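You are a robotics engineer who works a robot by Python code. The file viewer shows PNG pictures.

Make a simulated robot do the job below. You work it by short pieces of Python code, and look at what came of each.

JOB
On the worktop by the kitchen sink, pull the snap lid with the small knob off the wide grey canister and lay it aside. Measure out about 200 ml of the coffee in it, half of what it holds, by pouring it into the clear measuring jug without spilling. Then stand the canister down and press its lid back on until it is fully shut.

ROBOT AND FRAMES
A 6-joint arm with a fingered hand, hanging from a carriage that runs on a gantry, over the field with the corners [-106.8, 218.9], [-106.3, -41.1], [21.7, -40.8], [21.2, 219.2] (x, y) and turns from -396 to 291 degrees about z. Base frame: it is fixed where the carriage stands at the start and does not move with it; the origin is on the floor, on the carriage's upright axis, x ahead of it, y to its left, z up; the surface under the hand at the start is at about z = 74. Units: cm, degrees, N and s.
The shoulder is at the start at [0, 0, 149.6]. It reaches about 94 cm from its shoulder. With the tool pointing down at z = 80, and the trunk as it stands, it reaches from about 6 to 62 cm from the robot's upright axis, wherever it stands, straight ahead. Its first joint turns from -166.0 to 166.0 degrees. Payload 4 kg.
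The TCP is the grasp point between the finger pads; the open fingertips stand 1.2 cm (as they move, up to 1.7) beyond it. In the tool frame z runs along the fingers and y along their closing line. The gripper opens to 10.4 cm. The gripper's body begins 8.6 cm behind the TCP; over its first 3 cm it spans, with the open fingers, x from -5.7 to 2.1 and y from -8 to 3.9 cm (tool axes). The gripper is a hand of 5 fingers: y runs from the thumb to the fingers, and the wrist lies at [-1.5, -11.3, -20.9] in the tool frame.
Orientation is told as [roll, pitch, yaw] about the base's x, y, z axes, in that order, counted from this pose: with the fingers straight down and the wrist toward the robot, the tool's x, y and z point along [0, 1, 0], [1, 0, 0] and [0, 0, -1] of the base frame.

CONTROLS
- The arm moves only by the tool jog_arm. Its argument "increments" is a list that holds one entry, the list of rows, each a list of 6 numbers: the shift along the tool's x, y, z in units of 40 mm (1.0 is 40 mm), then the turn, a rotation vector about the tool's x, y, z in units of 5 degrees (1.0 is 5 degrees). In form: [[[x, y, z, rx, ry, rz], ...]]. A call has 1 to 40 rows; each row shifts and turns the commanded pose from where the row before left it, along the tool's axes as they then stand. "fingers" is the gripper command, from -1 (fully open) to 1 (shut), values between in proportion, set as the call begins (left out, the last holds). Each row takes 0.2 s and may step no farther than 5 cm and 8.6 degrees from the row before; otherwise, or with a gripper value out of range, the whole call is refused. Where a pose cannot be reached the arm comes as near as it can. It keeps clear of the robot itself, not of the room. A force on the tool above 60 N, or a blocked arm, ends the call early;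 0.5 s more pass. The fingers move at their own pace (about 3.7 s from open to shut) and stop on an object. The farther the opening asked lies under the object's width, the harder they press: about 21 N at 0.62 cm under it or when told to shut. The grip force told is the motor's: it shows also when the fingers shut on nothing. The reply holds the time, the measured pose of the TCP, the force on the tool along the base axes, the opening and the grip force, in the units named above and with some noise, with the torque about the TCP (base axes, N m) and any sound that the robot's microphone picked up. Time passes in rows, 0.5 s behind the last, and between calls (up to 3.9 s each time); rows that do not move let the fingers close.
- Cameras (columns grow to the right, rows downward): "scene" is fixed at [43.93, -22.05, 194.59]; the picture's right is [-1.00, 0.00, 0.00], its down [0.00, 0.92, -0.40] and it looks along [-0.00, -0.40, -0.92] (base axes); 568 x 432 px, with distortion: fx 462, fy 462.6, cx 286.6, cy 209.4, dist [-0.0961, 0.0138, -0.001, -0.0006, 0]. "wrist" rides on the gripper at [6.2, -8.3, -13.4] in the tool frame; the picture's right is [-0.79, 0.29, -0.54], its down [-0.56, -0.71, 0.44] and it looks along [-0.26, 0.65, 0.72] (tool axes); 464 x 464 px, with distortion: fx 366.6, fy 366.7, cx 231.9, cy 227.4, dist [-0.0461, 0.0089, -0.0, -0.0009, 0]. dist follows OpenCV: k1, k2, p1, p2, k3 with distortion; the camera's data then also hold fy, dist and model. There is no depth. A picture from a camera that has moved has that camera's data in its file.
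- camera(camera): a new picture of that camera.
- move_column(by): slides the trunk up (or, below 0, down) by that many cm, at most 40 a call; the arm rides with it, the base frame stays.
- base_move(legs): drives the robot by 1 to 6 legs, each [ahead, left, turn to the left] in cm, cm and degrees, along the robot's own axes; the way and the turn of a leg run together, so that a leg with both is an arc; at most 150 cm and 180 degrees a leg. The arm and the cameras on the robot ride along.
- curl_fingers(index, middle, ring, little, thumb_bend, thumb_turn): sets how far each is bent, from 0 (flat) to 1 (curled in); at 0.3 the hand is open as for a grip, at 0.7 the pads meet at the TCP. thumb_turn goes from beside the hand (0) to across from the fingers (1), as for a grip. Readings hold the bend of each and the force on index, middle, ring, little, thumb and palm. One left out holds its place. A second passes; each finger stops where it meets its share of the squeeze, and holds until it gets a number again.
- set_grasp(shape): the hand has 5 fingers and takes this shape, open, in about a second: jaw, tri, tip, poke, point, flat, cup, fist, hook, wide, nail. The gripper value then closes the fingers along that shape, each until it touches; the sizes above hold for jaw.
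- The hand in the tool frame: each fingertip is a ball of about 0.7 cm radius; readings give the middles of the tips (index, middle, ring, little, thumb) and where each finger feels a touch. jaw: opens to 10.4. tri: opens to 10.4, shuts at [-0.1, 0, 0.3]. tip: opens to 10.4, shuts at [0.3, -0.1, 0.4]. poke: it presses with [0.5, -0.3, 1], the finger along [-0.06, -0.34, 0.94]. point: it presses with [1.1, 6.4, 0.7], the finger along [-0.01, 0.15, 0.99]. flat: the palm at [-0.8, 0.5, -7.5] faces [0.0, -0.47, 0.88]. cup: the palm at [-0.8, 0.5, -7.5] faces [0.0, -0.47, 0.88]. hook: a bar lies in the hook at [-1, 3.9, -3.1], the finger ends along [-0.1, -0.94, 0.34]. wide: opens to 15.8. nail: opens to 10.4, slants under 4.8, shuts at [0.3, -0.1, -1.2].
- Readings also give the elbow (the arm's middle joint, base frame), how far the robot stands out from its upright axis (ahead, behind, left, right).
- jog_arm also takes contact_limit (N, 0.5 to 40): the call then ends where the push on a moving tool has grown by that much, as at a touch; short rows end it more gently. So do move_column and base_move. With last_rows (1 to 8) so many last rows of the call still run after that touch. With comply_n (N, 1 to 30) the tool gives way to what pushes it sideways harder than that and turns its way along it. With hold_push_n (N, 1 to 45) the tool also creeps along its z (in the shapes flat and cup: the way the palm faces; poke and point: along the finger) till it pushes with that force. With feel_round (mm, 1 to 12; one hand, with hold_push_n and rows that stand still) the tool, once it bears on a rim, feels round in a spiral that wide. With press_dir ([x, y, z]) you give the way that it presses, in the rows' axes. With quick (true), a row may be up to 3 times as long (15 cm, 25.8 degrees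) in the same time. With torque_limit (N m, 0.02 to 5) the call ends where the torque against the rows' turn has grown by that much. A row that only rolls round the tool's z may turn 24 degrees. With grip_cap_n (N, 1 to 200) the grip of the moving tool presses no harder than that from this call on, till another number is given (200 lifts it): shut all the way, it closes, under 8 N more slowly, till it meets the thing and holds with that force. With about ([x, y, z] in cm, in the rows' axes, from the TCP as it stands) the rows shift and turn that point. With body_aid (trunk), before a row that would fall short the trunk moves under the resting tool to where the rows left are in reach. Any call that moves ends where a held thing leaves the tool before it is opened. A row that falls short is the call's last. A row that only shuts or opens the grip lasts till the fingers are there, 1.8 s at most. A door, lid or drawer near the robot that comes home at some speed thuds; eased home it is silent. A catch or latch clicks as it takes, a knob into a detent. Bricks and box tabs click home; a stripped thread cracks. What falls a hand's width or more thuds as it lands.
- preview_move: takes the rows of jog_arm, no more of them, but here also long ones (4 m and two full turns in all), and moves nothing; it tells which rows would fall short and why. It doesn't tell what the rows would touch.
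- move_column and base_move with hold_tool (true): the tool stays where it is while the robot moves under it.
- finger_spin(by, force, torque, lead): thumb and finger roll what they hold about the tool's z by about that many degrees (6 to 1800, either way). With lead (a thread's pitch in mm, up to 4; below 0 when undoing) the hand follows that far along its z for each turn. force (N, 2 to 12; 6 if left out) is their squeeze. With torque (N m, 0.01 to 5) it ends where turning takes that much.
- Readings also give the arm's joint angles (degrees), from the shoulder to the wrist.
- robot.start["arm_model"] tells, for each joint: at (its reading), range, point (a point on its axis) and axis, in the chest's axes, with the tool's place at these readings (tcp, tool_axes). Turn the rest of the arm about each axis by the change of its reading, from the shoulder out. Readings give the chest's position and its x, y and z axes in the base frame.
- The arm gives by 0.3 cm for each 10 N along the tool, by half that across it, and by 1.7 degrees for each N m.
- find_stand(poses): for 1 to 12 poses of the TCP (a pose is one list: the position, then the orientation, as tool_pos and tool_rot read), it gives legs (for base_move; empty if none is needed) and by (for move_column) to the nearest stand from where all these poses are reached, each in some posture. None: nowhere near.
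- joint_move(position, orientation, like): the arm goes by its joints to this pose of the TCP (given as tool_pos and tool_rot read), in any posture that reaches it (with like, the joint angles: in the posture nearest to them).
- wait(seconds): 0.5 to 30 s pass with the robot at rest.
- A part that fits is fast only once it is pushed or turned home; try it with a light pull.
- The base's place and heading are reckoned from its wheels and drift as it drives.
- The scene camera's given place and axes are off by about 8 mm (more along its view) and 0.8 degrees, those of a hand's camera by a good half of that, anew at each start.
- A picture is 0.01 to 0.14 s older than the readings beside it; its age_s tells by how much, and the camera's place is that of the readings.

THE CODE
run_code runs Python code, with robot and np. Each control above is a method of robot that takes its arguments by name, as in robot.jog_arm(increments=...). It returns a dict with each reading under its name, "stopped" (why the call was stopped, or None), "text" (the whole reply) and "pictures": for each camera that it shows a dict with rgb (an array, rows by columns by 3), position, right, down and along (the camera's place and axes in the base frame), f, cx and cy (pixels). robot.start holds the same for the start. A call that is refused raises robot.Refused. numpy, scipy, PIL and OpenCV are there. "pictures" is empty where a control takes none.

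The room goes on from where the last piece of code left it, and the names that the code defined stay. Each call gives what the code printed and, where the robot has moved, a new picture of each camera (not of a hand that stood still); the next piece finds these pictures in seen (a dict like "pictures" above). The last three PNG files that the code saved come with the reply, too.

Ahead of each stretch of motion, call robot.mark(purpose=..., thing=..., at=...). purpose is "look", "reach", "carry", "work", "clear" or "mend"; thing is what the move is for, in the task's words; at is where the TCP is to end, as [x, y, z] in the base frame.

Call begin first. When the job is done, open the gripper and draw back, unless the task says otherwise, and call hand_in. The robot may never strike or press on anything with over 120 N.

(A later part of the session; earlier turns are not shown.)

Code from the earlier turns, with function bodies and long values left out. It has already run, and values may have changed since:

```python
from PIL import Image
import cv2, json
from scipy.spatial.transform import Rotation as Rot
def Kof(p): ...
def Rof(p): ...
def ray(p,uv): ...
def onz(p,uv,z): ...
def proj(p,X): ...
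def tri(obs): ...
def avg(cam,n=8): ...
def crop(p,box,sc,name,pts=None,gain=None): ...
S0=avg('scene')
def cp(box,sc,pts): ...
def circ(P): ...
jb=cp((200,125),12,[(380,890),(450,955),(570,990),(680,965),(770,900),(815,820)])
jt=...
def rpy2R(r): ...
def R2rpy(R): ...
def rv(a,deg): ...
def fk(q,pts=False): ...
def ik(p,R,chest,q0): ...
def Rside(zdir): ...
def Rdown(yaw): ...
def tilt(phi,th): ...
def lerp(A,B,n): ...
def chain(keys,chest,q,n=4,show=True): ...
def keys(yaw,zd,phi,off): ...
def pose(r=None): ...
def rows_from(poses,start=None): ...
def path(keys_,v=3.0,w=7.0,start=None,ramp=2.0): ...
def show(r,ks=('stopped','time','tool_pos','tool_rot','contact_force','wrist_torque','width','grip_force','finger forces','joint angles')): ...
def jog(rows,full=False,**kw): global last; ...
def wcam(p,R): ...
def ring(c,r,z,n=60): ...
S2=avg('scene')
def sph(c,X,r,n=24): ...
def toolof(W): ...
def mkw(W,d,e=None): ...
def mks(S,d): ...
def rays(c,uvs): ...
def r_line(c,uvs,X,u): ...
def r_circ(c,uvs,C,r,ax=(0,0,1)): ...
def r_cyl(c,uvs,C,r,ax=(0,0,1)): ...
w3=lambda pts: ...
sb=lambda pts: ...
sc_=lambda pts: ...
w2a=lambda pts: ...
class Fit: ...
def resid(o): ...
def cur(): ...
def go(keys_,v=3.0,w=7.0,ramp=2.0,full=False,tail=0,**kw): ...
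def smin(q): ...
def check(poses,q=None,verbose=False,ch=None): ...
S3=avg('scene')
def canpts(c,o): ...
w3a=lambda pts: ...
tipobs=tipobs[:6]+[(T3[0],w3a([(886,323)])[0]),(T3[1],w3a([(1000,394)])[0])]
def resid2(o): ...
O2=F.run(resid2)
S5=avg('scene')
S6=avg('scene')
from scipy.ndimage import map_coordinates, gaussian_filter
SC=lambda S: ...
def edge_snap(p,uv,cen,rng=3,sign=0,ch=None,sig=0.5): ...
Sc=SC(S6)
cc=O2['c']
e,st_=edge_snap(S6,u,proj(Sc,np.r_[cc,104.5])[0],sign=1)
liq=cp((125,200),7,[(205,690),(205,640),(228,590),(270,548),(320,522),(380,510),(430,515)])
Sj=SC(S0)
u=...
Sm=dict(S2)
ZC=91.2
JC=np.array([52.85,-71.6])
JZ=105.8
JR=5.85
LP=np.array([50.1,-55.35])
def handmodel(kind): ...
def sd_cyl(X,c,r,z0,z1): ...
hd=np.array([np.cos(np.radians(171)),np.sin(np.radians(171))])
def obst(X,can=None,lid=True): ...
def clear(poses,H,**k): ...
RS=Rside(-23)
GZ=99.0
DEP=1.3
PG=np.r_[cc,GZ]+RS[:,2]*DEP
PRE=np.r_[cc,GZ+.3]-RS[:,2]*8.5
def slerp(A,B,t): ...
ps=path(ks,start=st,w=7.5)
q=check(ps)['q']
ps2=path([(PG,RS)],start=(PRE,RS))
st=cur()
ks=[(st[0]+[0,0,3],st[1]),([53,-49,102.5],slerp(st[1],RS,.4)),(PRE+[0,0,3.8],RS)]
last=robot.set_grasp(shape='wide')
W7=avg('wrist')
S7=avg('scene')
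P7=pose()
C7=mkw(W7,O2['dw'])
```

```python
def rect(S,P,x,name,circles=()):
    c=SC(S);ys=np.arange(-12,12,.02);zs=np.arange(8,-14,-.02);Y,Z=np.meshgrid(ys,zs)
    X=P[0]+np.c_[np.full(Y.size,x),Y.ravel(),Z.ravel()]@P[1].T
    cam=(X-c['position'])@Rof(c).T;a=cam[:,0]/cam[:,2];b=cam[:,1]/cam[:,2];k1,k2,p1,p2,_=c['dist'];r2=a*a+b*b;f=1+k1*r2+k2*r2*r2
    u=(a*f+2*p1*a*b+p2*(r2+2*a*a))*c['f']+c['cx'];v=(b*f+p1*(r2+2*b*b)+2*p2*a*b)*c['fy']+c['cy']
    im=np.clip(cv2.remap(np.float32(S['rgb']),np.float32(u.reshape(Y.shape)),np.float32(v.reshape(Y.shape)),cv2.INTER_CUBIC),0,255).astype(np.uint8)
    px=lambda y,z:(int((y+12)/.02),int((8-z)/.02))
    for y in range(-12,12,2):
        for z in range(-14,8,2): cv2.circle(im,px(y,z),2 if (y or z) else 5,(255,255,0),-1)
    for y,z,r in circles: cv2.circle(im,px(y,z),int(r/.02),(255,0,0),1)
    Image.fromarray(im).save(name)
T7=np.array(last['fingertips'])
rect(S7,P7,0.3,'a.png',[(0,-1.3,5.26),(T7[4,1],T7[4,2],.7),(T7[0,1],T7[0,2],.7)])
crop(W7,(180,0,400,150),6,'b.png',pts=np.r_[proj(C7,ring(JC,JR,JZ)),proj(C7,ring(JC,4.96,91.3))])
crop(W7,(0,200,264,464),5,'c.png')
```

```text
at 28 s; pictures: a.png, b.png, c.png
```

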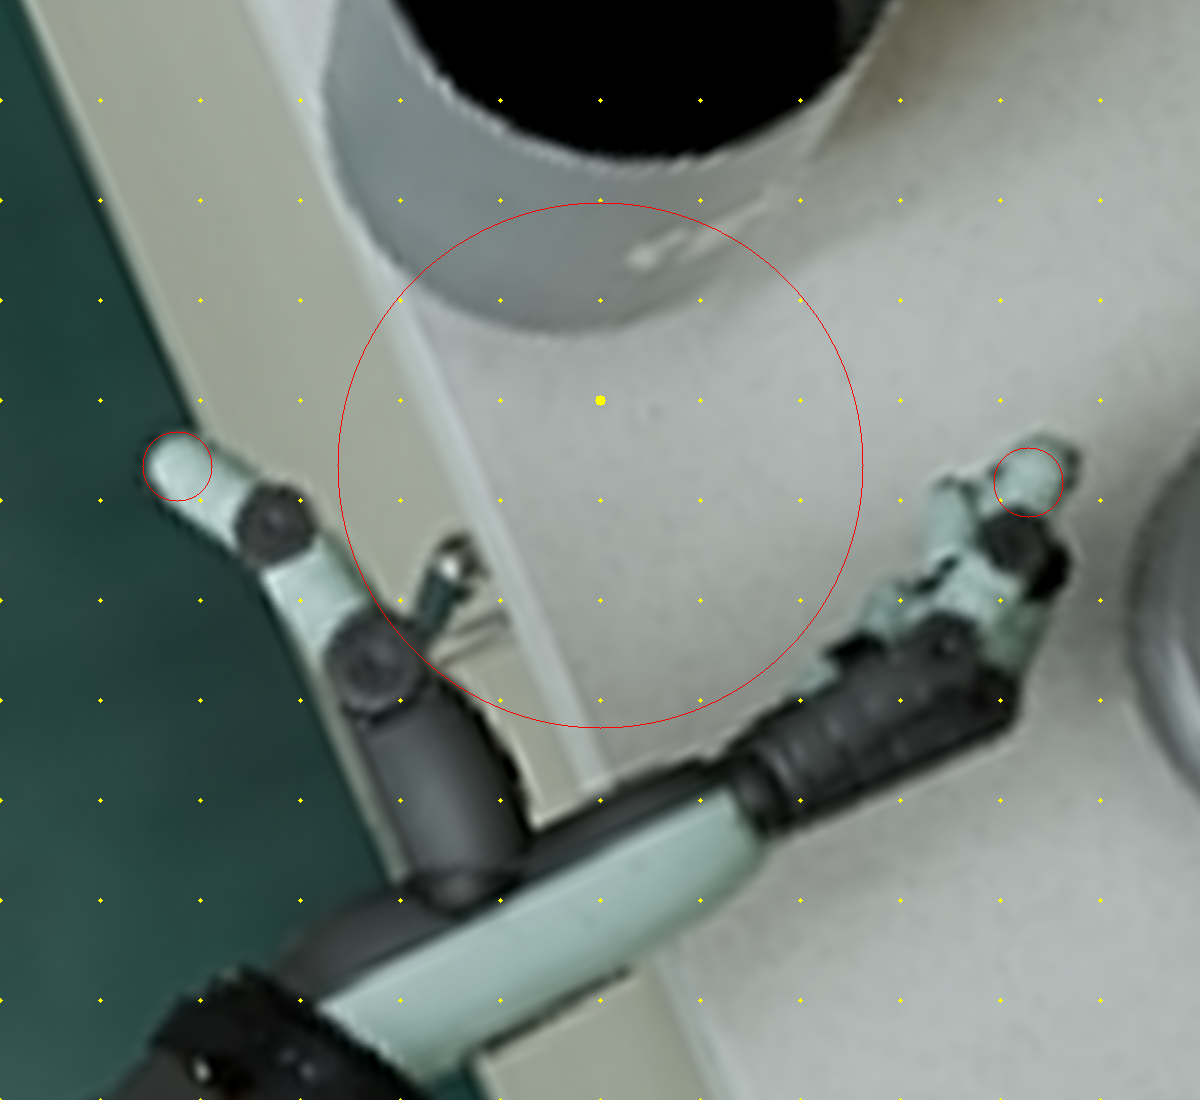

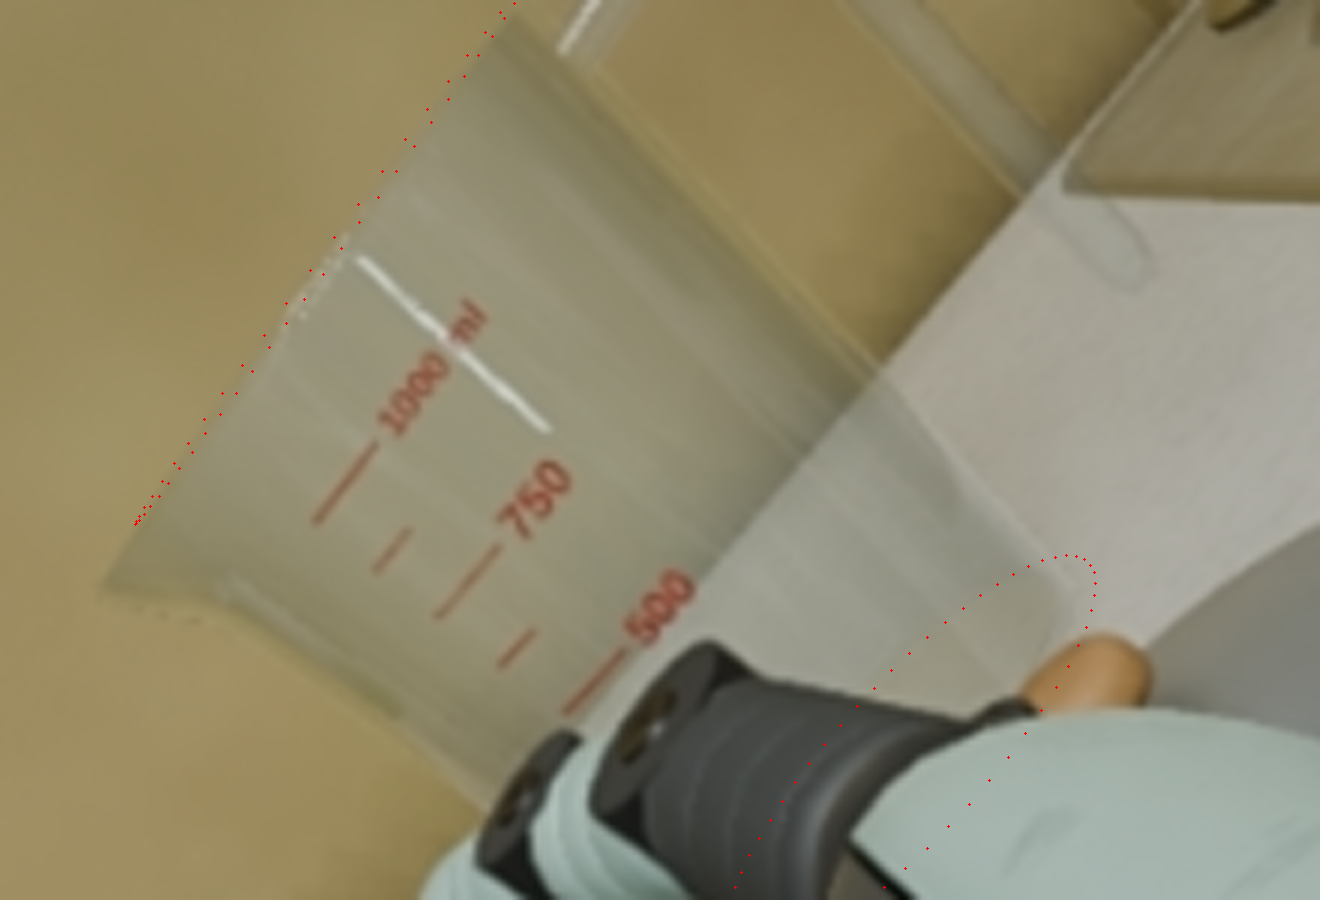

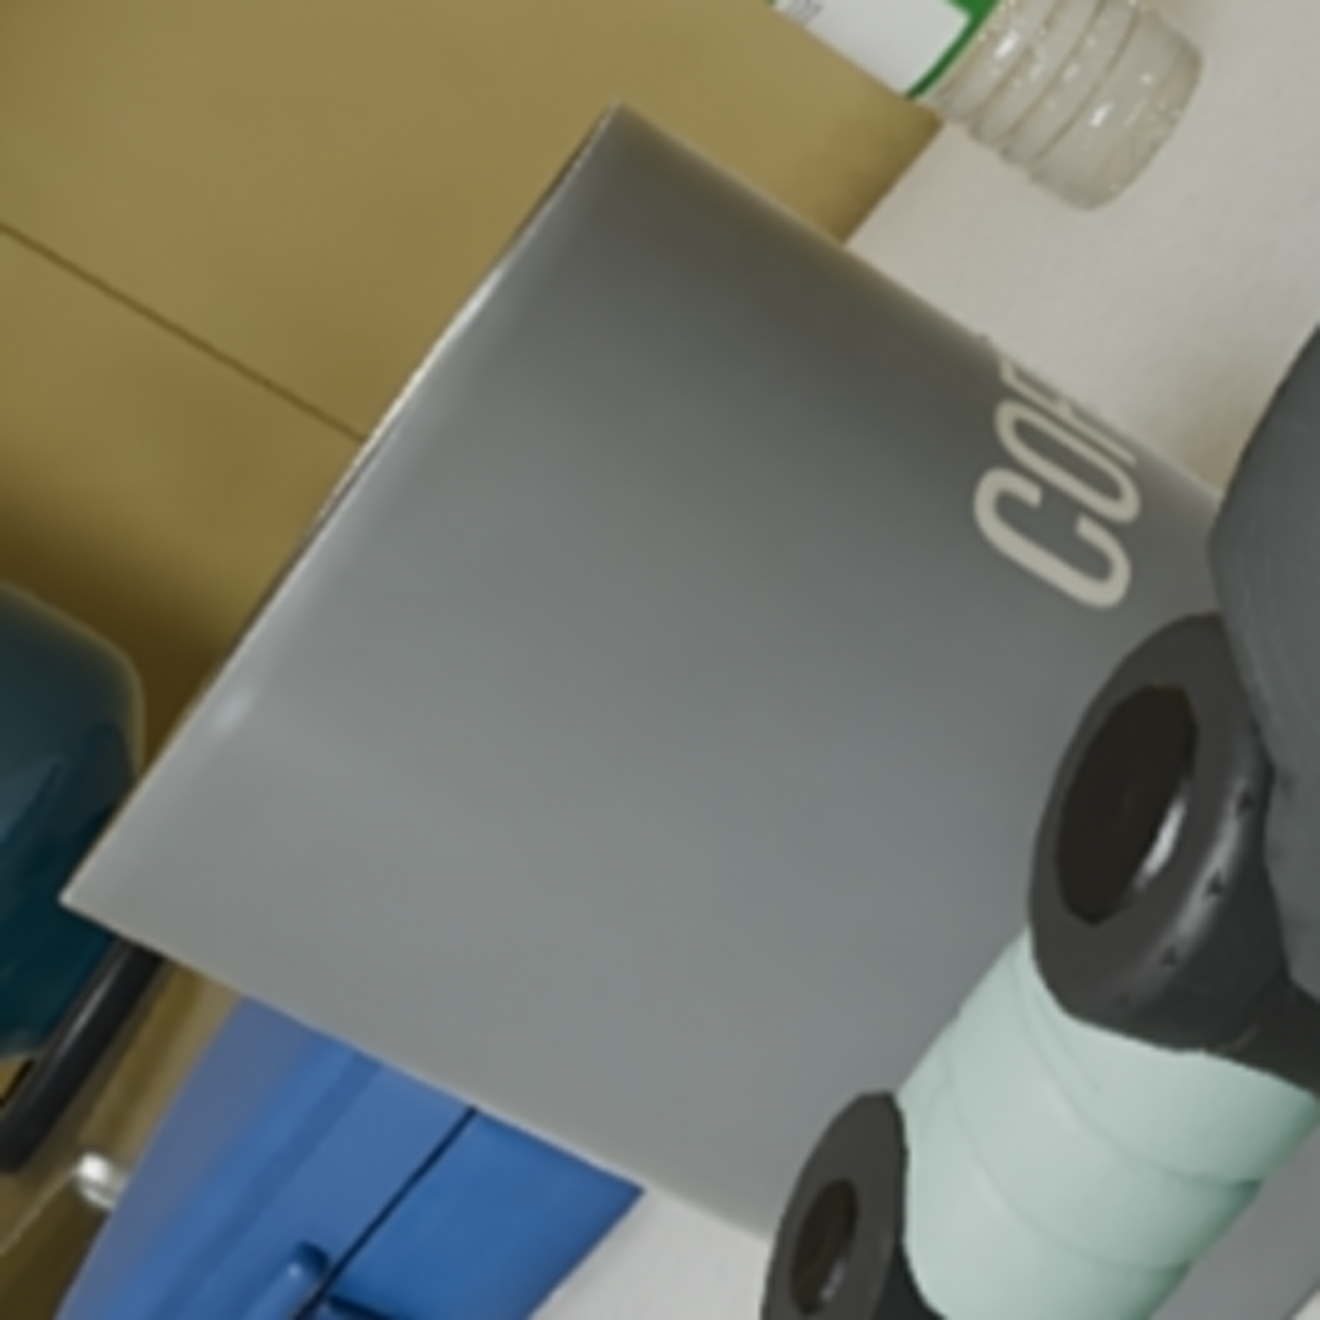

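```python
w7c=lambda pts:cp((0,200),5,pts); w7j=lambda pts:cp((180,0),6,pts); w7=lambda pts:cp((0,0),2,pts)
tipobs=tipobs[:8]+[(T7[0],w7([(523,303)])[0]),(T7[1],w7([(586,355)])[0])]
def cone_sil(c,uvs,C,r0,z0,k):
    d=rays(c,uvs);v=np.r_[C,0]-c['position'];t=(d[:,:2]@v[:2])/(d[:,:2]**2).sum(1);X=c['position']+d*t[:,None]
    return (np.linalg.norm(X[:,:2]-C,axis=1)-(r0+k*(X[:,2]-z0)))/t*c['f']
jb2=cp((200,125),12,[(375,890),(440,955),(570,990),(680,965),(770,890)])
jt2=cp((200,125),12,[(340,685),(430,712),(540,713),(650,690),(750,620),(810,530),(828,420),(800,300),(730,215),(620,165),(530,160),(440,172)])
knS=cp((110,200),5,[(739,231)])[0]
def resid3(o):
    E=resid2(o);z=o['z'];c=o['c'];S=mks(S0,o['ds']);G=mkw(W7,o['dw'],o['e7']);ux=np.array([np.cos(np.radians(o['a'])),np.sin(np.radians(o['a'])),0])
    E['p7']=o['e7']/.1
    E['side7']=r_cyl(G,w7c([(650,120),(840,243),(1200,482),(90,916),(350,1047),(640,1186)]),np.r_[c,100],o['rb'])/1
    E['rim7']=np.array([(lambda d:(G['position'][2]+d[2]*((d[:2]@(c-G['position'][:2]))/(d[:2]@d[:2]))-o['zr'])*20)(d) for d in rays(G,w7c([(620,101),(58,900)]))])
    E['cap7']=(proj(G,o['cap'])[0]-w7([(207,272)])[0])/1.5
    E['back7']=r_line(G,w7c([(846,243),(940,135)])+w7j([(1040,182),(890,362)]),[50,o['yb'],z],ux)
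    k=(o['jr1']-o['jr0'])/(o['jz']-z)
    E['jside']=cone_sil(G,w7j([(560,55),(700,192),(880,370),(1070,575),(260,630),(380,718),(480,808)]),o['jc'],o['jr0'],z,k)/1.5
    E['jrim']=np.array([(lambda d:(G['position'][2]+d[2]*((d[:2]@(o['jc']-G['position'][:2]))/(d[:2]@d[:2]))-o['jz'])*9)(d) for d in rays(G,w7j([(100,582),(300,295),(510,20)]))])
    E['jS']=np.r_[r_circ(S,jb2,np.r_[o['jc'],z+.3],o['jr0']-.1),r_circ(S,jt2,np.r_[o['jc'],o['jz']],o['jr1']-.05)]/.7
    return E
O3=Fit(**O2,e7=np.zeros(6),zr=104.55,jc=JC,jr0=5,jr1=5.9,jz=105.7).run(resid3)
G=mkw(W7,O3['dw'],O3['e7']);p,R=toolof(W7);p=p+O3['e7'][:3];R=Rot.from_rotvec(np.radians(O3['e7'][3:])).as_matrix()@R
print('can in tool',R.T@(np.r_[O3['c'],p[2]]-p),p,P7[0])
def on_jug(c,uv,o):
    d=rays(c,[uv])[0];t=np.arange(10,140,.01);X=c['position']+t[:,None]*d
    f=np.linalg.norm(X[:,:2]-o['jc'],axis=1)-(o['jr0']+(o['jr1']-o['jr0'])*(X[:,2]-o['z'])/(o['jz']-o['z']));f[X[:,2]>o['jz']+1]=9;return X[np.argmax(f<0)]
for ml,u in((1000,(345,484)),(875,(392,551)),(750,(467,583)),(625,(517,650)),(500,(594,683))): print(ml,on_jug(G,w7j([u])[0],O3))
for ml,u in((1000,(520,769)),(750,(530,824)),(500,(538,875)),(250,(550,931))): print(ml,on_jug(mks(S0,O3['ds']),cp((200,125),12,[u])[0],O3))
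```

```text
dw [-0.5  -0.07 -0.27 -0.03 -0.06  0.06] +- [0.05 0.06 0.08 0.13 0.11 0.12]
ds [-0.02  1.2   0.77 -0.17 -0.24 -0.04] +- [0.29 0.38 0.39 0.21 0.15 0.15]
e0 [ 0.03  0.   -0.05  0.02  0.01 -0.04] +- [0.22 0.16 0.08 0.1  0.09 0.18]
e1 [ 0.02  0.   -0.01  0.01  0.04 -0.  ] +- [0.1  0.1  0.09 0.1  0.09 0.1 ]
e2 [ 0.16 -0.07  0.09 -0.01 -0.04 -0.01] +- [0.08 0.08 0.09 0.09 0.09 0.09]
a 0.25 +- 0.16
z 91.08 +- 0.14
yf -38.59 +- 0.11
yb -100.64 +- 0.35
xl 117.81 +- 0.36
xs 39.88 +- 0.12
cap [ 72.8  -75.36 112.69] +- [0.17 0.25 0.16]
dr [ 12.74 -73.88  72.76] +- [0.22 0.41 0.77]
hn [ 59.46 -38.04  87.6 ] +- [0.74 0.69 4.  ]
c [ 67.46 -43.56] +- [0.1  0.11]
zk 107.08 +- 0.11
rb 5.27 +- 0.04
rl 5.51 +- 0.04
zs 103.32 +- 0.13
zt 104.78 +- 0.14
e3 [-0.06  0.15  0.01 -0.01  0.02  0.01] +- [0.09 0.09 0.08 0.09 0.1  0.1 ]
e7 [-0.1  -0.07 -0.02  0.02  0.01 -0.04] +- [0.09 0.09 0.09 0.09 0.09 0.1 ]
zr 104.61 +- 0.11
jc [ 53.12 -71.58] +- [0.11 0.2 ]
jr0 5.0 +- 0.1
jr1 5.92 +- 0.06
jz 105.7 +- 0.12
{'pr': 0.67, 'tips': 0.54, 'front': 0.39, 'back': 0.25, 'left': 0.52, 'sinkx': 0.33, 'cap': 0.25, 'drain': 0.91, 'hnd': 0.27, 'knob': 0.47, 'bot': 0.43, 'side': 0.57, 'skirt': 0.69, 'sh': 0.59, 'k3': 0.26, 'f3': 0.55, 'b3': 0.54, 's3': 0.51, 't3': 0.63, 'p7': 0.54, 'side7': 0.25, 'rim7': 0.54, 'cap7': 0.16, 'back7': 0.31, 'jside': 1.12, 'jrim': 0.62, 'jS': 0.52}
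can in tool [0.04 0.02 8.51] [ 59.63 -40.22  99.23] [ 59.62 -40.13  99.11]
1000 [ 54.9  -66.09 103.31]
875 [ 55.27 -66.31 102.01]
750 [ 54.86 -66.26 100.7 ]
625 [ 55.2  -66.48  99.28]
500 [ 54.78 -66.41  97.89]
1000 [ 53.05 -65.81 103.33]
750 [ 53.09 -65.98 100.61]
500 [ 53.16 -66.15  97.97]
250 [ 53.17 -66.34  94.92]
at 28 s; pictures: none, as the robot has not moved
```

```python
O2=O3;JC=O3['jc'];JZ=105.7;JR=5.92;cc=O3['c']
st=cur();print(st[0])
tg=st[0]+RS@np.array([-0.15,-0.28,9.75])
robot.mark(purpose='reach',thing='grey canister',at=[float(v) for v in tg])
r=go([(tg,RS)],v=2.0,ramp=3,fingers=-1)
S8=avg('scene');P8=pose()
def can_rim(S,c0,z=104.61):
    Sc=SC(S);c=np.array(c0)
    for it in range(3):
        u=proj(Sc,ring(c,5.13,z,48));e,st_=edge_snap(S,u,proj(Sc,np.r_[c,z])[0],sign=1,rng=3 if it<2 else 1.5);c,r_,sd=circ([onz(Sc,a,z) for a in e[st_>15]])
    return c,r_,sd
print(can_rim(S7,cc),can_rim(S8,cc))
r=jog([[0.]*6]*8,fingers=1,full=True)
S9=avg('scene');W9=avg('wrist');P9=pose();print(can_rim(S9,cc))
rect(S8,P8,0.3,'a.png',[(0.3,-1.3,5.26)]);rect(S9,P9,0.3,'b.png',[(0.3,-1.3,5.26)])
```

```text
[ 59.73 -40.15  99.25]
{'stopped': None, 'time': 29.7, 'tool_pos': [68.81, -43.75, 99.1], 'tool_rot': [89.9, -0.1, -113.4], 'contact_force': [-0.2, 0.3, 0.9], 'wrist_torque': [0.04, 0.02, 0.0], 'width': 15.73, 'grip_force': 0.0, 'finger forces': [0.0, 0.1, 0.0, 0.0, 0.0, 0.0], 'joint angles': [19.4, 12.8, 0.0, 50.9, 44.1, 19.5, 107.8]}
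(array([ 67.46, -43.51]), np.float64(5.144164164929878), np.float64(0.030312780759353685)) (array([ 67.47, -43.51]), np.float64(5.137229695578666), np.float64(0.028566726895805555))
time: 33.8
tool_pos: [68.62, -43.76, 98.89]
tool_rot: [89.8, -0.4, -113.4]
contact_force: [-0.4, 1.1, 0.1]
mean force: [-0.43, 0.2, 0.01]
wrist_torque: [-0.2, 0.12, 0.0]
width: 9.74
grip_force: 20.9
shape: wide
bend: [0.3, 0.34, 0.33, 0.29, 0.34, 0.96]
finger forces: [26.6, 15.3, 1.7, 8.3, 50.2, 0.0]
fingertips: [[1.04, 5.86, 0.24], [-1.02, 5.33, 0.48], [-3.08, 5.42, 0.14], [-5.5, 5.46, -1.96], [0.27, -6.41, 0.01]]
touch: [[1.12, 5.01, -1.45], [-1.02, 4.98, 0.46], [-3.06, 4.9, 0.07], [-5.33, 4.16, -3.49], [0.3, -5.22, -2.08]]
joint angles: [19.3, 12.8, 0.0, 50.8, 44.3, 19.7, 107.5]
elbow: [31.75, -11.73, 114.16]
joints allow a turn about the tool's z of: [80.0, -10.0]
trunk travel left (down, up): [-53.1, 6.7]
robot x, y, heading: [20.39, -7.4, -0.2]
stands out: [51.6, 9.4, 9.4, 42.8]
chest position: [20.37, -7.45, 150.12]
chest axes: [[1.0, 0.0, -0.0001], [0.0, 1.0, 0.0001], [0.0001, -0.0001, 1.0]]
(array([ 68.27, -43.29]), np.float64(5.115016546121608), np.float64(0.06255708064970104))
at 34 s; pictures: scene, wrist, a.png, b.png
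```

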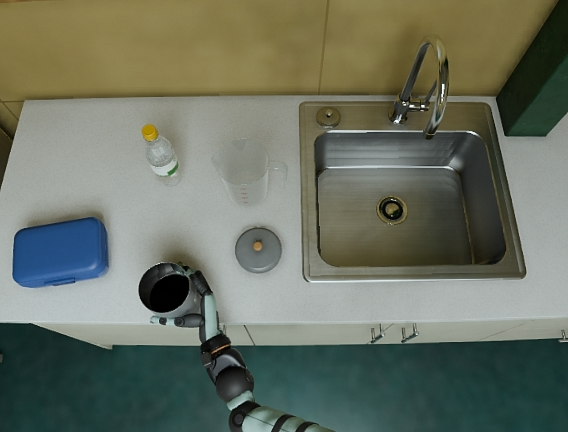

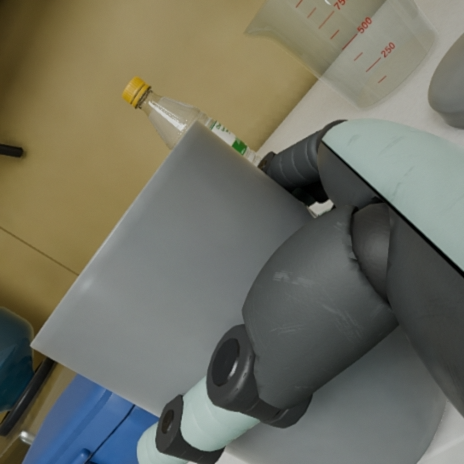

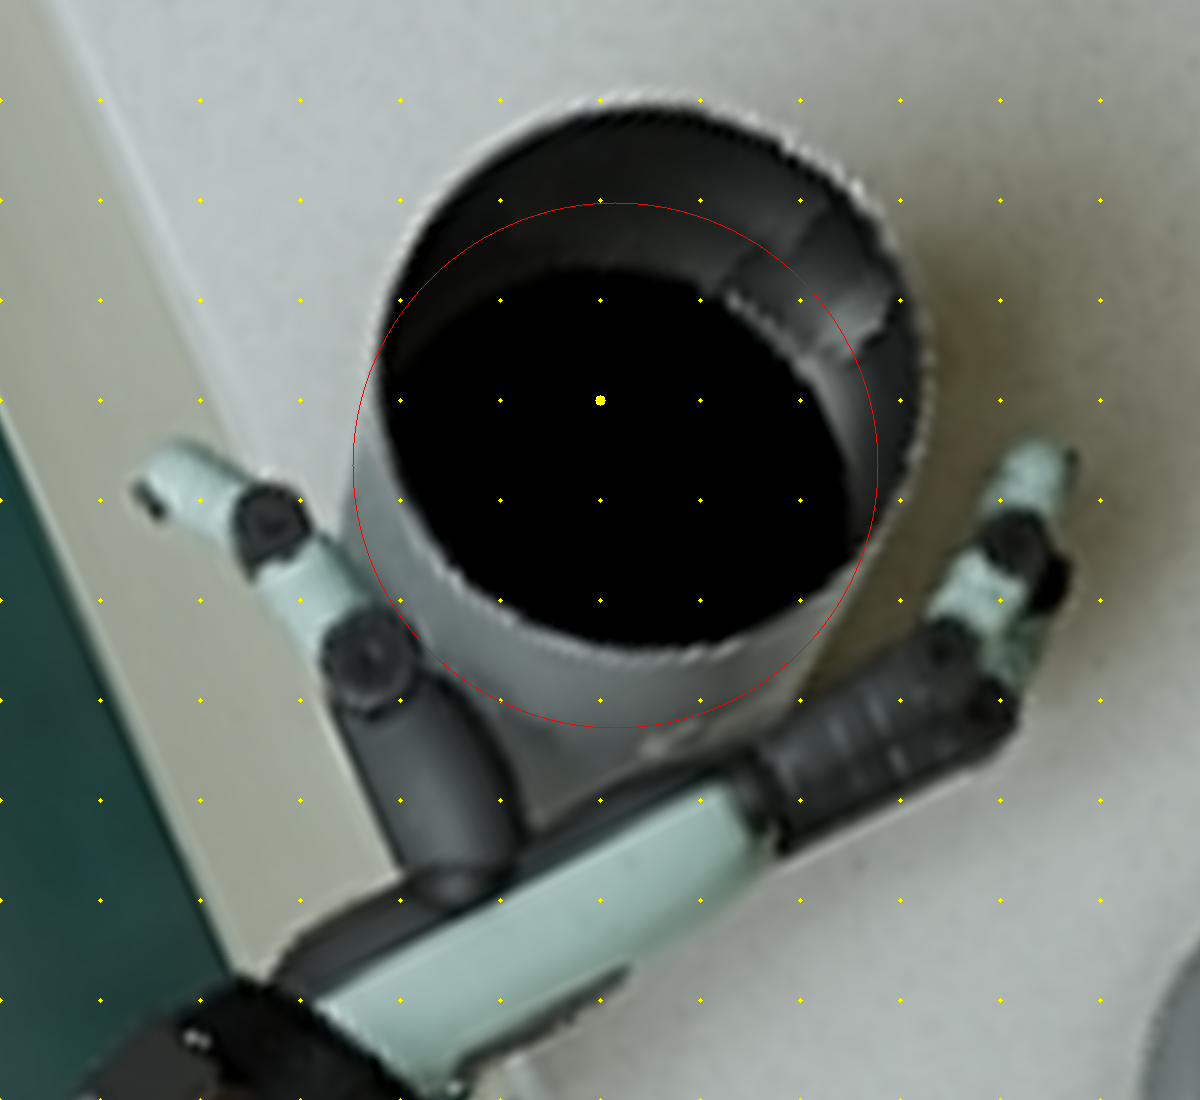

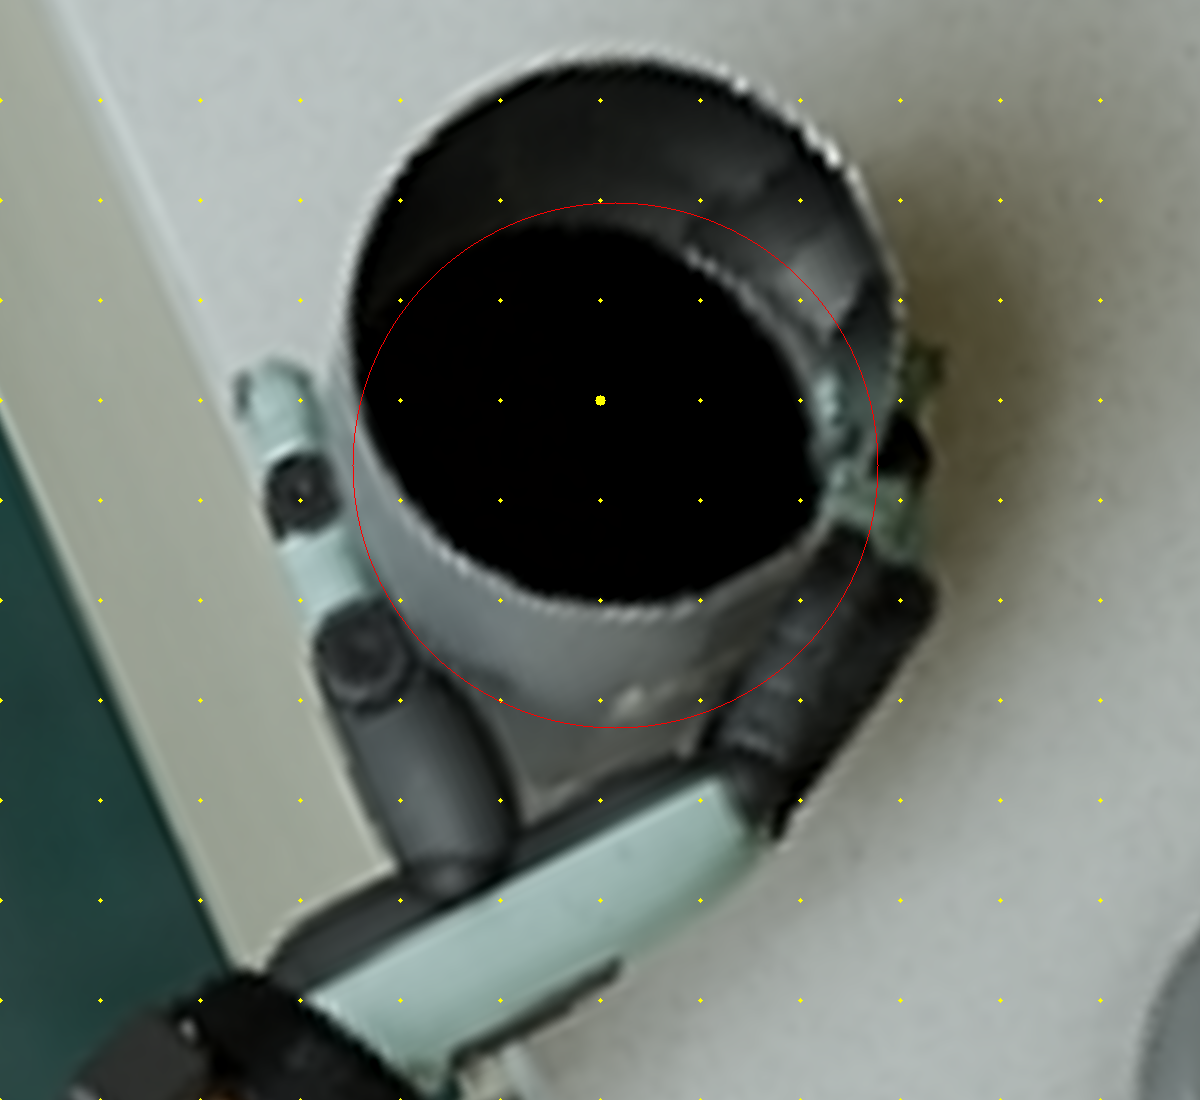

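```python
robot.mark(purpose='carry',thing='grey canister',at=[46,-76,116])
st=cur()
r=go([(st[0]+[-0.1,-0.2,1.5],st[1]),(st[0]+[-1,-2,4.5],st[1])],v=1.2,ramp=2.5)
Wa=avg('wrist',4)
last=robot.wait(seconds=2);print(last['text'])
Wb=avg('wrist');Sb=avg('scene');Pb=pose()
d=np.abs(Wb['rgb']-Wa['rgb']).mean(2)*6
crop(dict(rgb=np.dstack([d]*3)),(0,0,464,464),2,'a.png')
crop(Wb,(0,0,464,464),3,'b.png')
crop(W9,(230,0,464,130),6,'c.png')
```

```text
{'stopped': None, 'time': 35.6, 'tool_pos': [67.61, -45.64, 103.56], 'tool_rot': [89.9, 0.0, -113.4], 'contact_force': [0.0, -0.5, -6.0], 'wrist_torque': [-0.03, -0.02, 0.01], 'width': 9.75, 'grip_force': 21.0, 'finger forces': [24.5, 14.1, 0.9, 15.4, 52.6, 0.0], 'joint angles': [23.8, 7.4, 0.0, 68.1, 37.4, 11.5, 98.5]}
time: 37.6
tool_pos: [67.62, -45.63, 103.55]
tool_rot: [89.9, 0.0, -113.4]
contact_force: [0.9, 0.3, -6.4]
mean force: [0.12, 0.17, -6.26]
wrist_torque: [-0.06, -0.01, 0.03]
width: 9.76
grip_force: 20.8
shape: wide
bend: [0.31, 0.34, 0.33, 0.3, 0.34, 0.96]
finger forces: [24.4, 14.0, 0.8, 16.2, 53.0, 0.1]
fingertips: [[1.04, 5.86, 0.24], [-1.02, 5.33, 0.48], [-3.08, 5.35, 0.21], [-5.43, 5.5, -1.74], [0.32, -6.28, 0.0]]
touch: [[1.08, 5.07, -1.46], [-1.01, 4.86, 0.43], [-2.96, 4.88, 0.13], [-5.32, 4.05, -3.43], [0.33, -5.21, -2.16]]
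joint angles: [23.8, 7.5, 0.0, 68.1, 37.4, 11.6, 98.5]
elbow: [28.5, -11.29, 113.26]
trunk travel left (down, up): [-53.1, 6.7]
robot x, y, heading: [20.39, -7.4, -0.2]
stands out: [50.5, 9.4, 9.4, 44.7]
chest position: [20.36, -7.44, 150.12]
chest axes: [[1.0, 0.0, -0.0003], [0.0, 1.0, 0.0003], [0.0003, -0.0003, 1.0]]
at 38 s; pictures: scene, wrist, a.png, b.png, c.png
```

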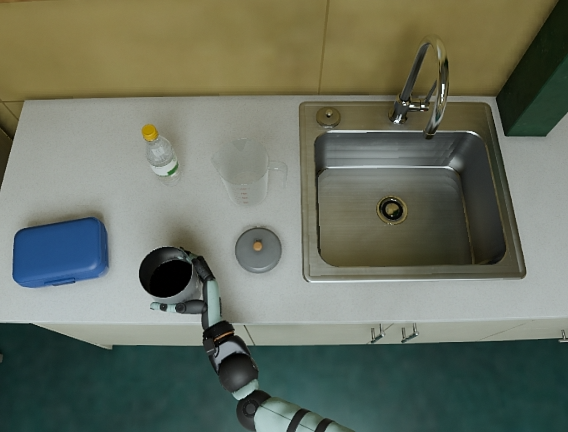

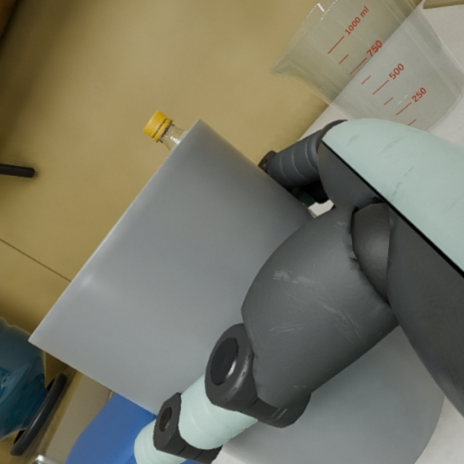

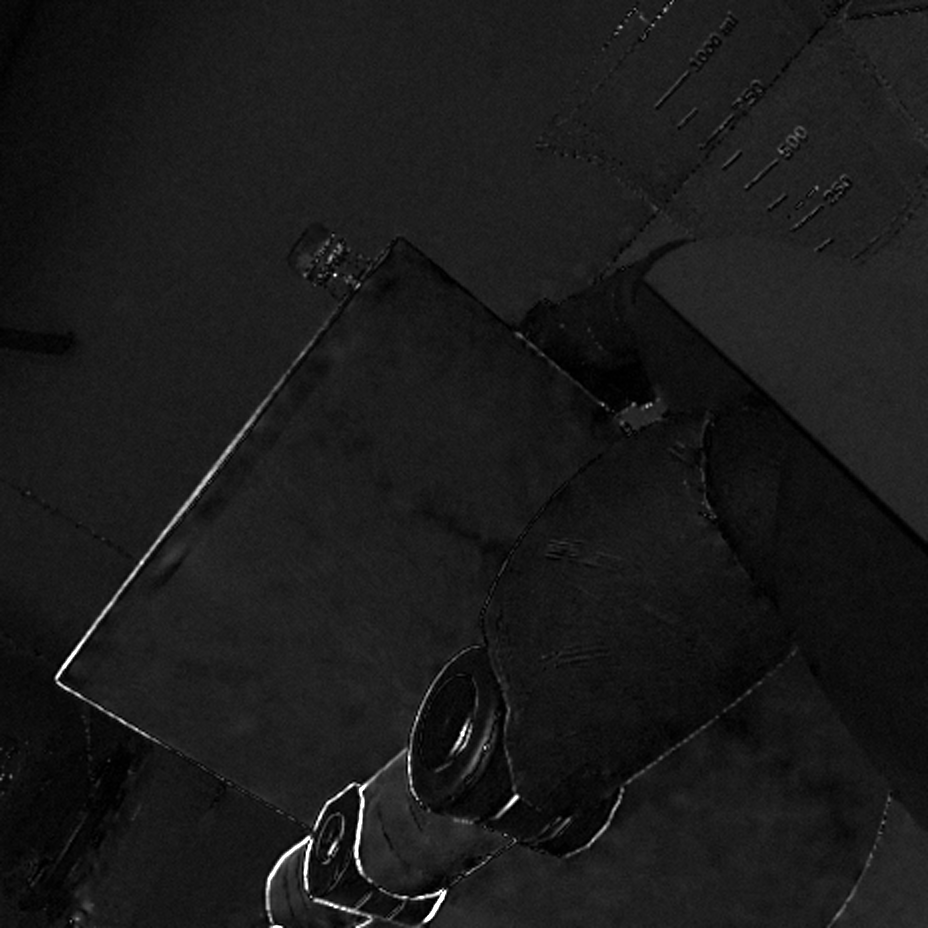

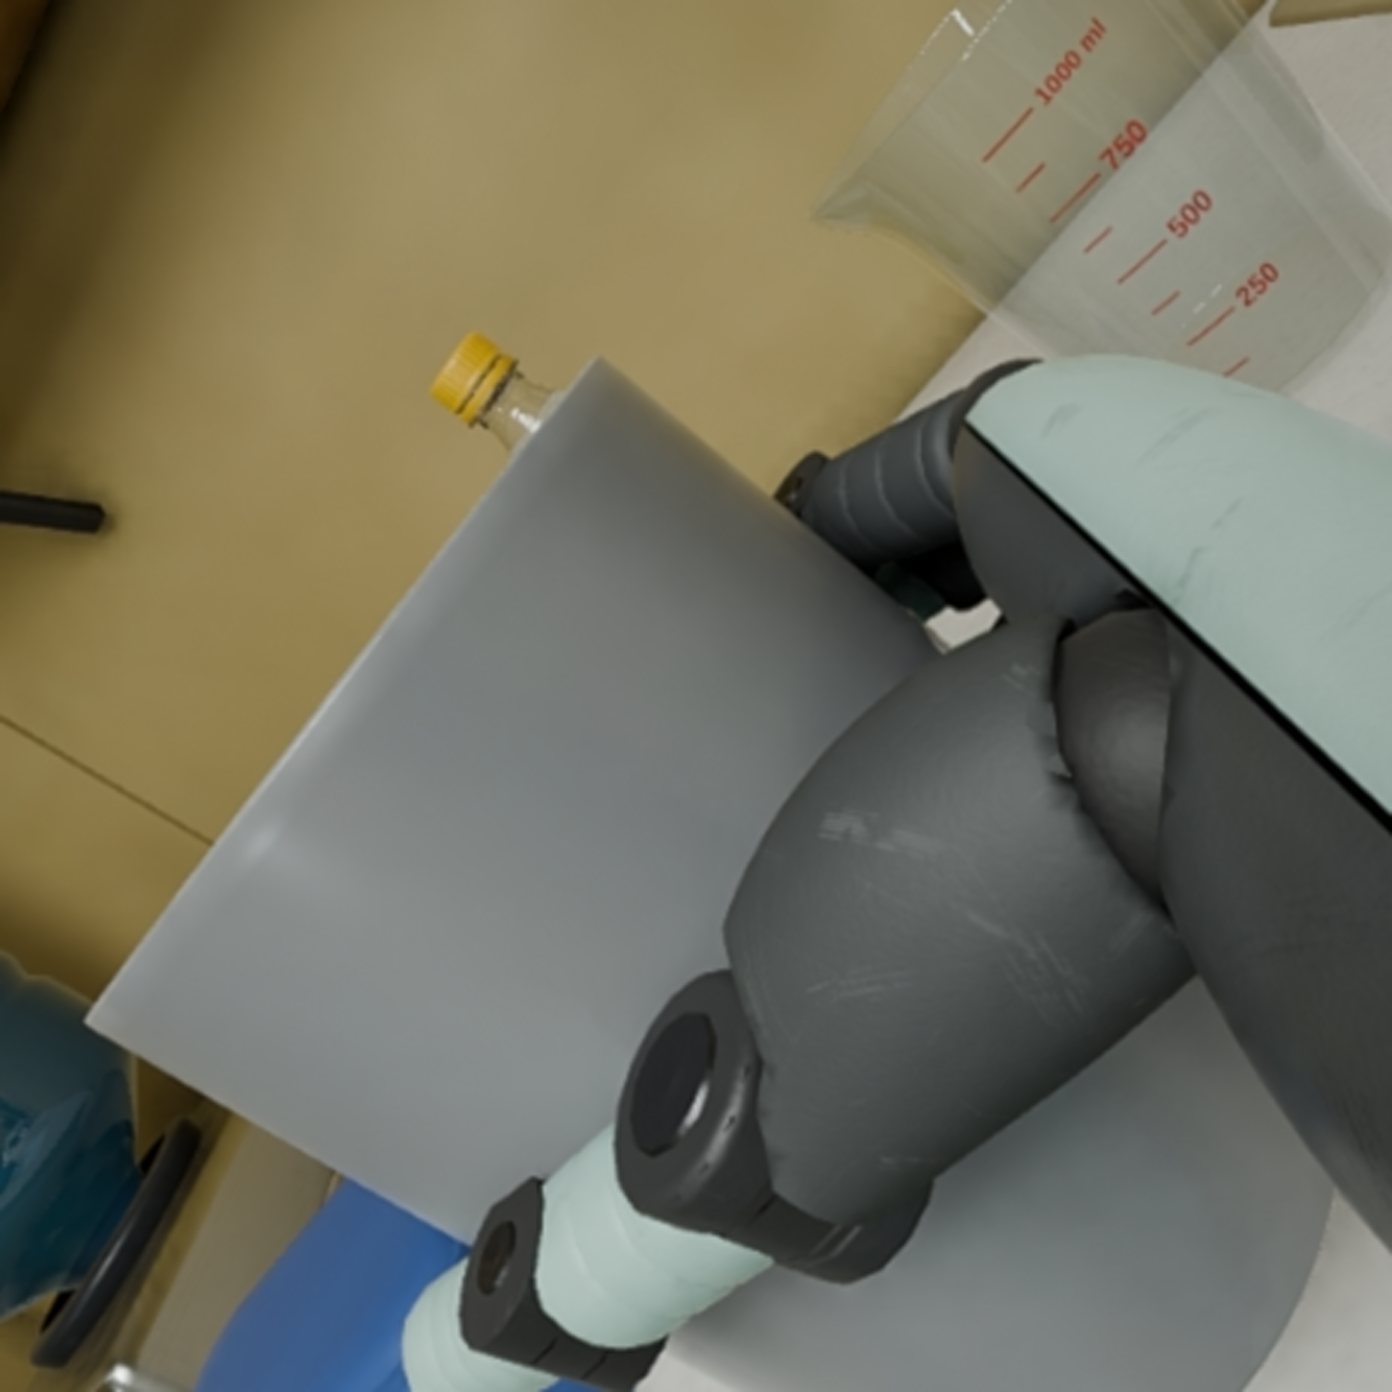

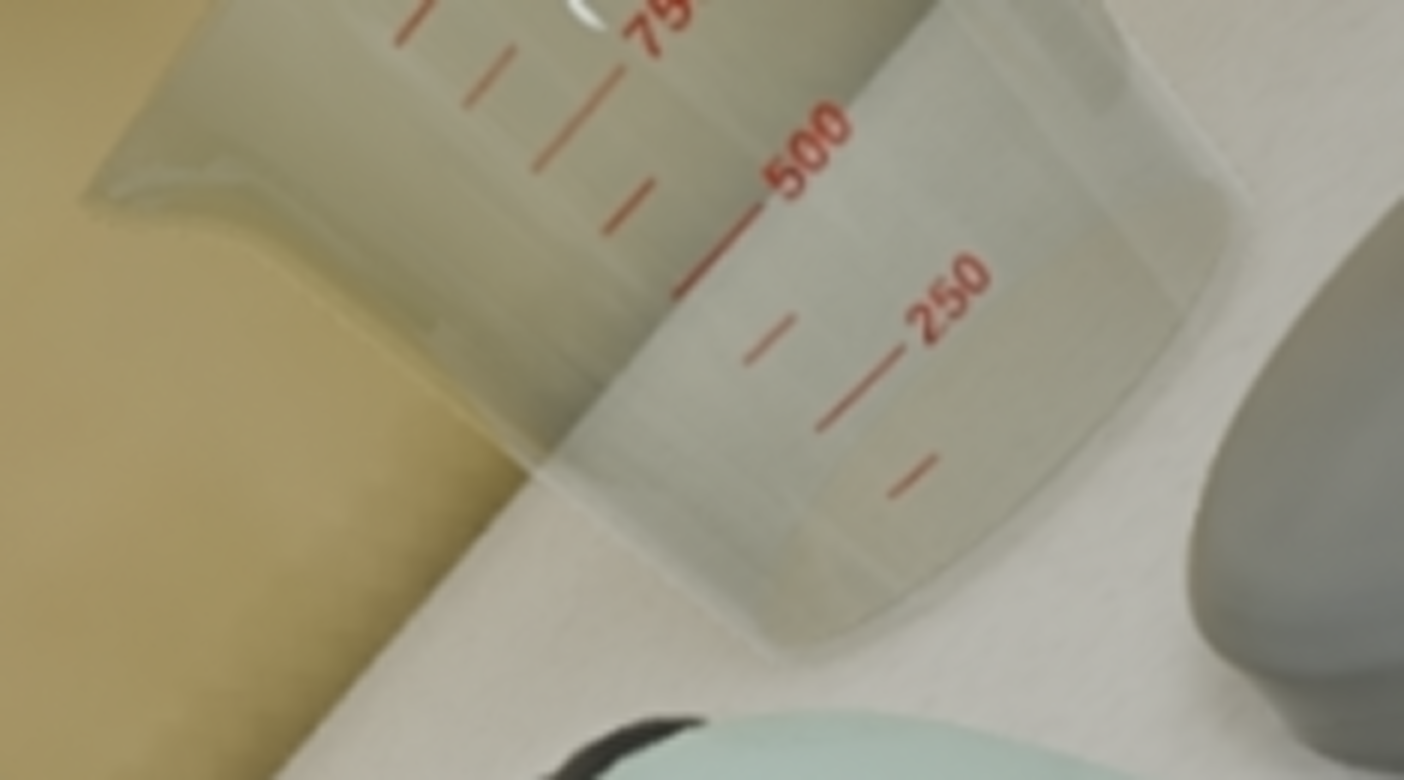

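```python
TC=mkw((np.zeros(3),np.eye(3)),O2['dw']);RB=O2['rb'];HC=O2['zr']-O2['z']
def snap_n(p,uv,nn,rng=4,sig=.6):
    ch=[gaussian_filter(np.array(p['rgb'],float)[:,:,k],sig) for k in range(3)];t=np.arange(-rng,rng+.01,.1);out=[];st=[]
    for u,n in zip(uv,nn):
        dv=np.sqrt(sum(np.gradient(map_coordinates(g,[u[1]+t*n[1],u[0]+t*n[0]],order=1,mode='nearest'),t)**2 for g in ch)/3);dv=gaussian_filter(dv,4)
        i=np.argmax(dv);out.append(u+t[i]*n);st.append(dv[i])
    return np.array(out),np.array(st)
def seg(p,a,b,n=10,rng=5):
    a=np.array(a,float);b=np.array(b,float);uv=a+np.outer(np.linspace(0,1,n),b-a);d=(b-a)/np.linalg.norm(b-a)
    e,s_=snap_n(p,uv,[np.array([-d[1],d[0]])]*n,rng);return e[s_>2.5]
def can_pose(o):
    ax=np.array([1,np.tan(np.radians(o['t'][0])),np.tan(np.radians(o['t'][1]))]);ax/=np.linalg.norm(ax);return o['top'],ax
def circ3(C,ax,r,n=60):
    a=np.cross(ax,[.2,.3,.9]);a/=np.linalg.norm(a);b=np.cross(ax,a);t=np.linspace(0,2*np.pi,n,endpoint=False);return C+r*(np.outer(np.cos(t),a)+np.outer(np.sin(t),b))
def r_curve(uvs,poly):
    A=poly[:-1];D=np.diff(poly,axis=0);out=[]
    for u in uvs:
        t=np.clip(((u-A)*D).sum(1)/(D*D).sum(1),0,1);v=u-(A+t[:,None]*D);i=np.argmin((v*v).sum(1));out.append((D[i,0]*v[i,1]-D[i,1]*v[i,0])/np.linalg.norm(D[i]))
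    return np.array(out)
def near_arc(cam,C,ax,r,half=72):
    v=cam['position']-C;v=v-ax*(v@ax);v/=np.linalg.norm(v);b=np.cross(ax,v);t=np.radians(np.linspace(-half,half,50));return C+r*(np.outer(np.cos(t),v)+np.outer(np.sin(t),b))
def sil(cam,C,ax,r,hs):
    v=cam['position']-C;v=v-ax*(v@ax);d=np.linalg.norm(v);v/=d;b=np.cross(ax,v);a=np.arccos(r/d)
    return [np.array([C+r*(np.cos(a)*v+sg*np.sin(a)*b)-ax*h for h in hs]) for sg in(1,-1)]
def snap_curve(W,uv,rng,thr=2.5):
    d=np.gradient(uv,axis=0);d/=np.linalg.norm(d,axis=1)[:,None];e,s_=snap_n(W,uv,np.c_[-d[:,1],d[:,0]],rng);return e,s_>thr
def fit_can(W,o,S=None,P=None,name=None):
    for rng in(7,2.5):
        top,ax=can_pose(o)
        e,k=snap_curve(W,proj(TC,near_arc(TC,top,ax,RB,55))[::3],rng);rim=e[k]
        sd=[]
        for X in sil(TC,top,ax,RB,np.linspace(.4,5,10)):
            e,k=snap_curve(W,proj(TC,X),rng);sd.append(e[k])
        sd=np.concatenate(sd)
        u=proj(TC,near_arc(TC,top-ax*(HC-.15),ax,RB-.05));e,k=snap_curve(W,u,rng);bt=e[k&(u[:,1]>408)&(u[:,1]<458)&(u[:,0]>380)]
        if S is not None:
            Sc=SC(S);e,st_=edge_snap(S,proj(Sc,circ3(P[0]+P[1]@top,P[1]@ax,5.14,40)),proj(Sc,P[0]+P[1]@top)[0],sign=1,rng=min(rng,3));sr=e[st_>15]
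        def f(o):
            top,ax=can_pose(o);E=dict(rim=r_curve(rim,proj(TC,near_arc(TC,top,ax,RB))),side=r_cyl(TC,sd,top,RB,ax),bot=r_curve(bt,proj(TC,near_arc(TC,top-ax*(HC-.15),ax,RB-.05)))/3)
            if S is not None:E['S']=r_circ(Sc,sr,P[0]+P[1]@top,5.14,P[1]@ax)/2
            return E
        o=Fit(top=o['top'],t=o['t']).run(f,show=rng<3)
    top,ax=can_pose(o)
    if name: crop(W,(0,0,464,464),2,name,pts=np.r_[rim,sd,bt,proj(TC,circ3(top,ax,RB))])
    return o
oc9=fit_can(W9,dict(top=np.array([5.7,-.2,-.5]),t=np.zeros(2)),S9,P9)
oca=fit_can(Wa,oc9)
oc=fit_can(Wb,oc9,Sb,Pb,'a.png')
def vol(th,r=5.14,H=13.2):
    x=np.linspace(-r,r,2001);h=np.clip(H-(r-x)*np.tan(np.radians(th)),0,None);return np.trapezoid(2*np.sqrt(np.maximum(r*r-x*x,0))*h,x)
print({t:round(vol(t)) for t in range(54,76)})
G9=mkw(W9,O2['dw'])
for ml,u in((750,(579,119)),(625,(629,207)),(500,(718,251)),(375,(769,341)),(250,(860,389)),(125,(913,476)),(0,(990,555))): print(ml,on_jug(G9,cp((230,0),6,[u])[0],O2))
```

```text
top [ 5.57 -0.13 -0.65] +- [0.02 0.02 0.03]
t [ 1.53 -0.21] +- [0.19 0.23]
{'rim': 0.54, 'side': 0.41, 'bot': 0.3, 'S': 0.4}
top [ 5.63 -0.01 -0.71] +- [0.02 0.02 0.03]
t [ 2.58 -1.05] +- [0.2  0.23]
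{'rim': 0.53, 'side': 0.39, 'bot': 0.32}
top [ 5.62 -0.03 -0.71] +- [0.02 0.02 0.03]
t [ 2.44 -1.06] +- [0.2  0.23]
{'rim': 0.56, 'side': 0.38, 'bot': 0.32, 'S': 0.37}
{54: 509, 55: 489, 56: 469, 57: 448, 58: 428, 59: 408, 60: 389, 61: 370, 62: 351, 63: 332, 64: 314, 65: 296, 66: 278, 67: 261, 68: 244, 69: 228, 70: 212, 71: 196, 72: 181, 73: 167, 74: 152, 75: 138}
750 [ 54.78 -66.25 100.45]
625 [ 55.11 -66.45  99.07]
500 [ 54.71 -66.41  97.66]
375 [ 55.06 -66.63  96.15]
250 [ 54.66 -66.59  94.63]
125 [ 54.96 -66.81  93.02]
0 [ 54.97 -66.93  91.19]
at 38 s; pictures: a.png
```

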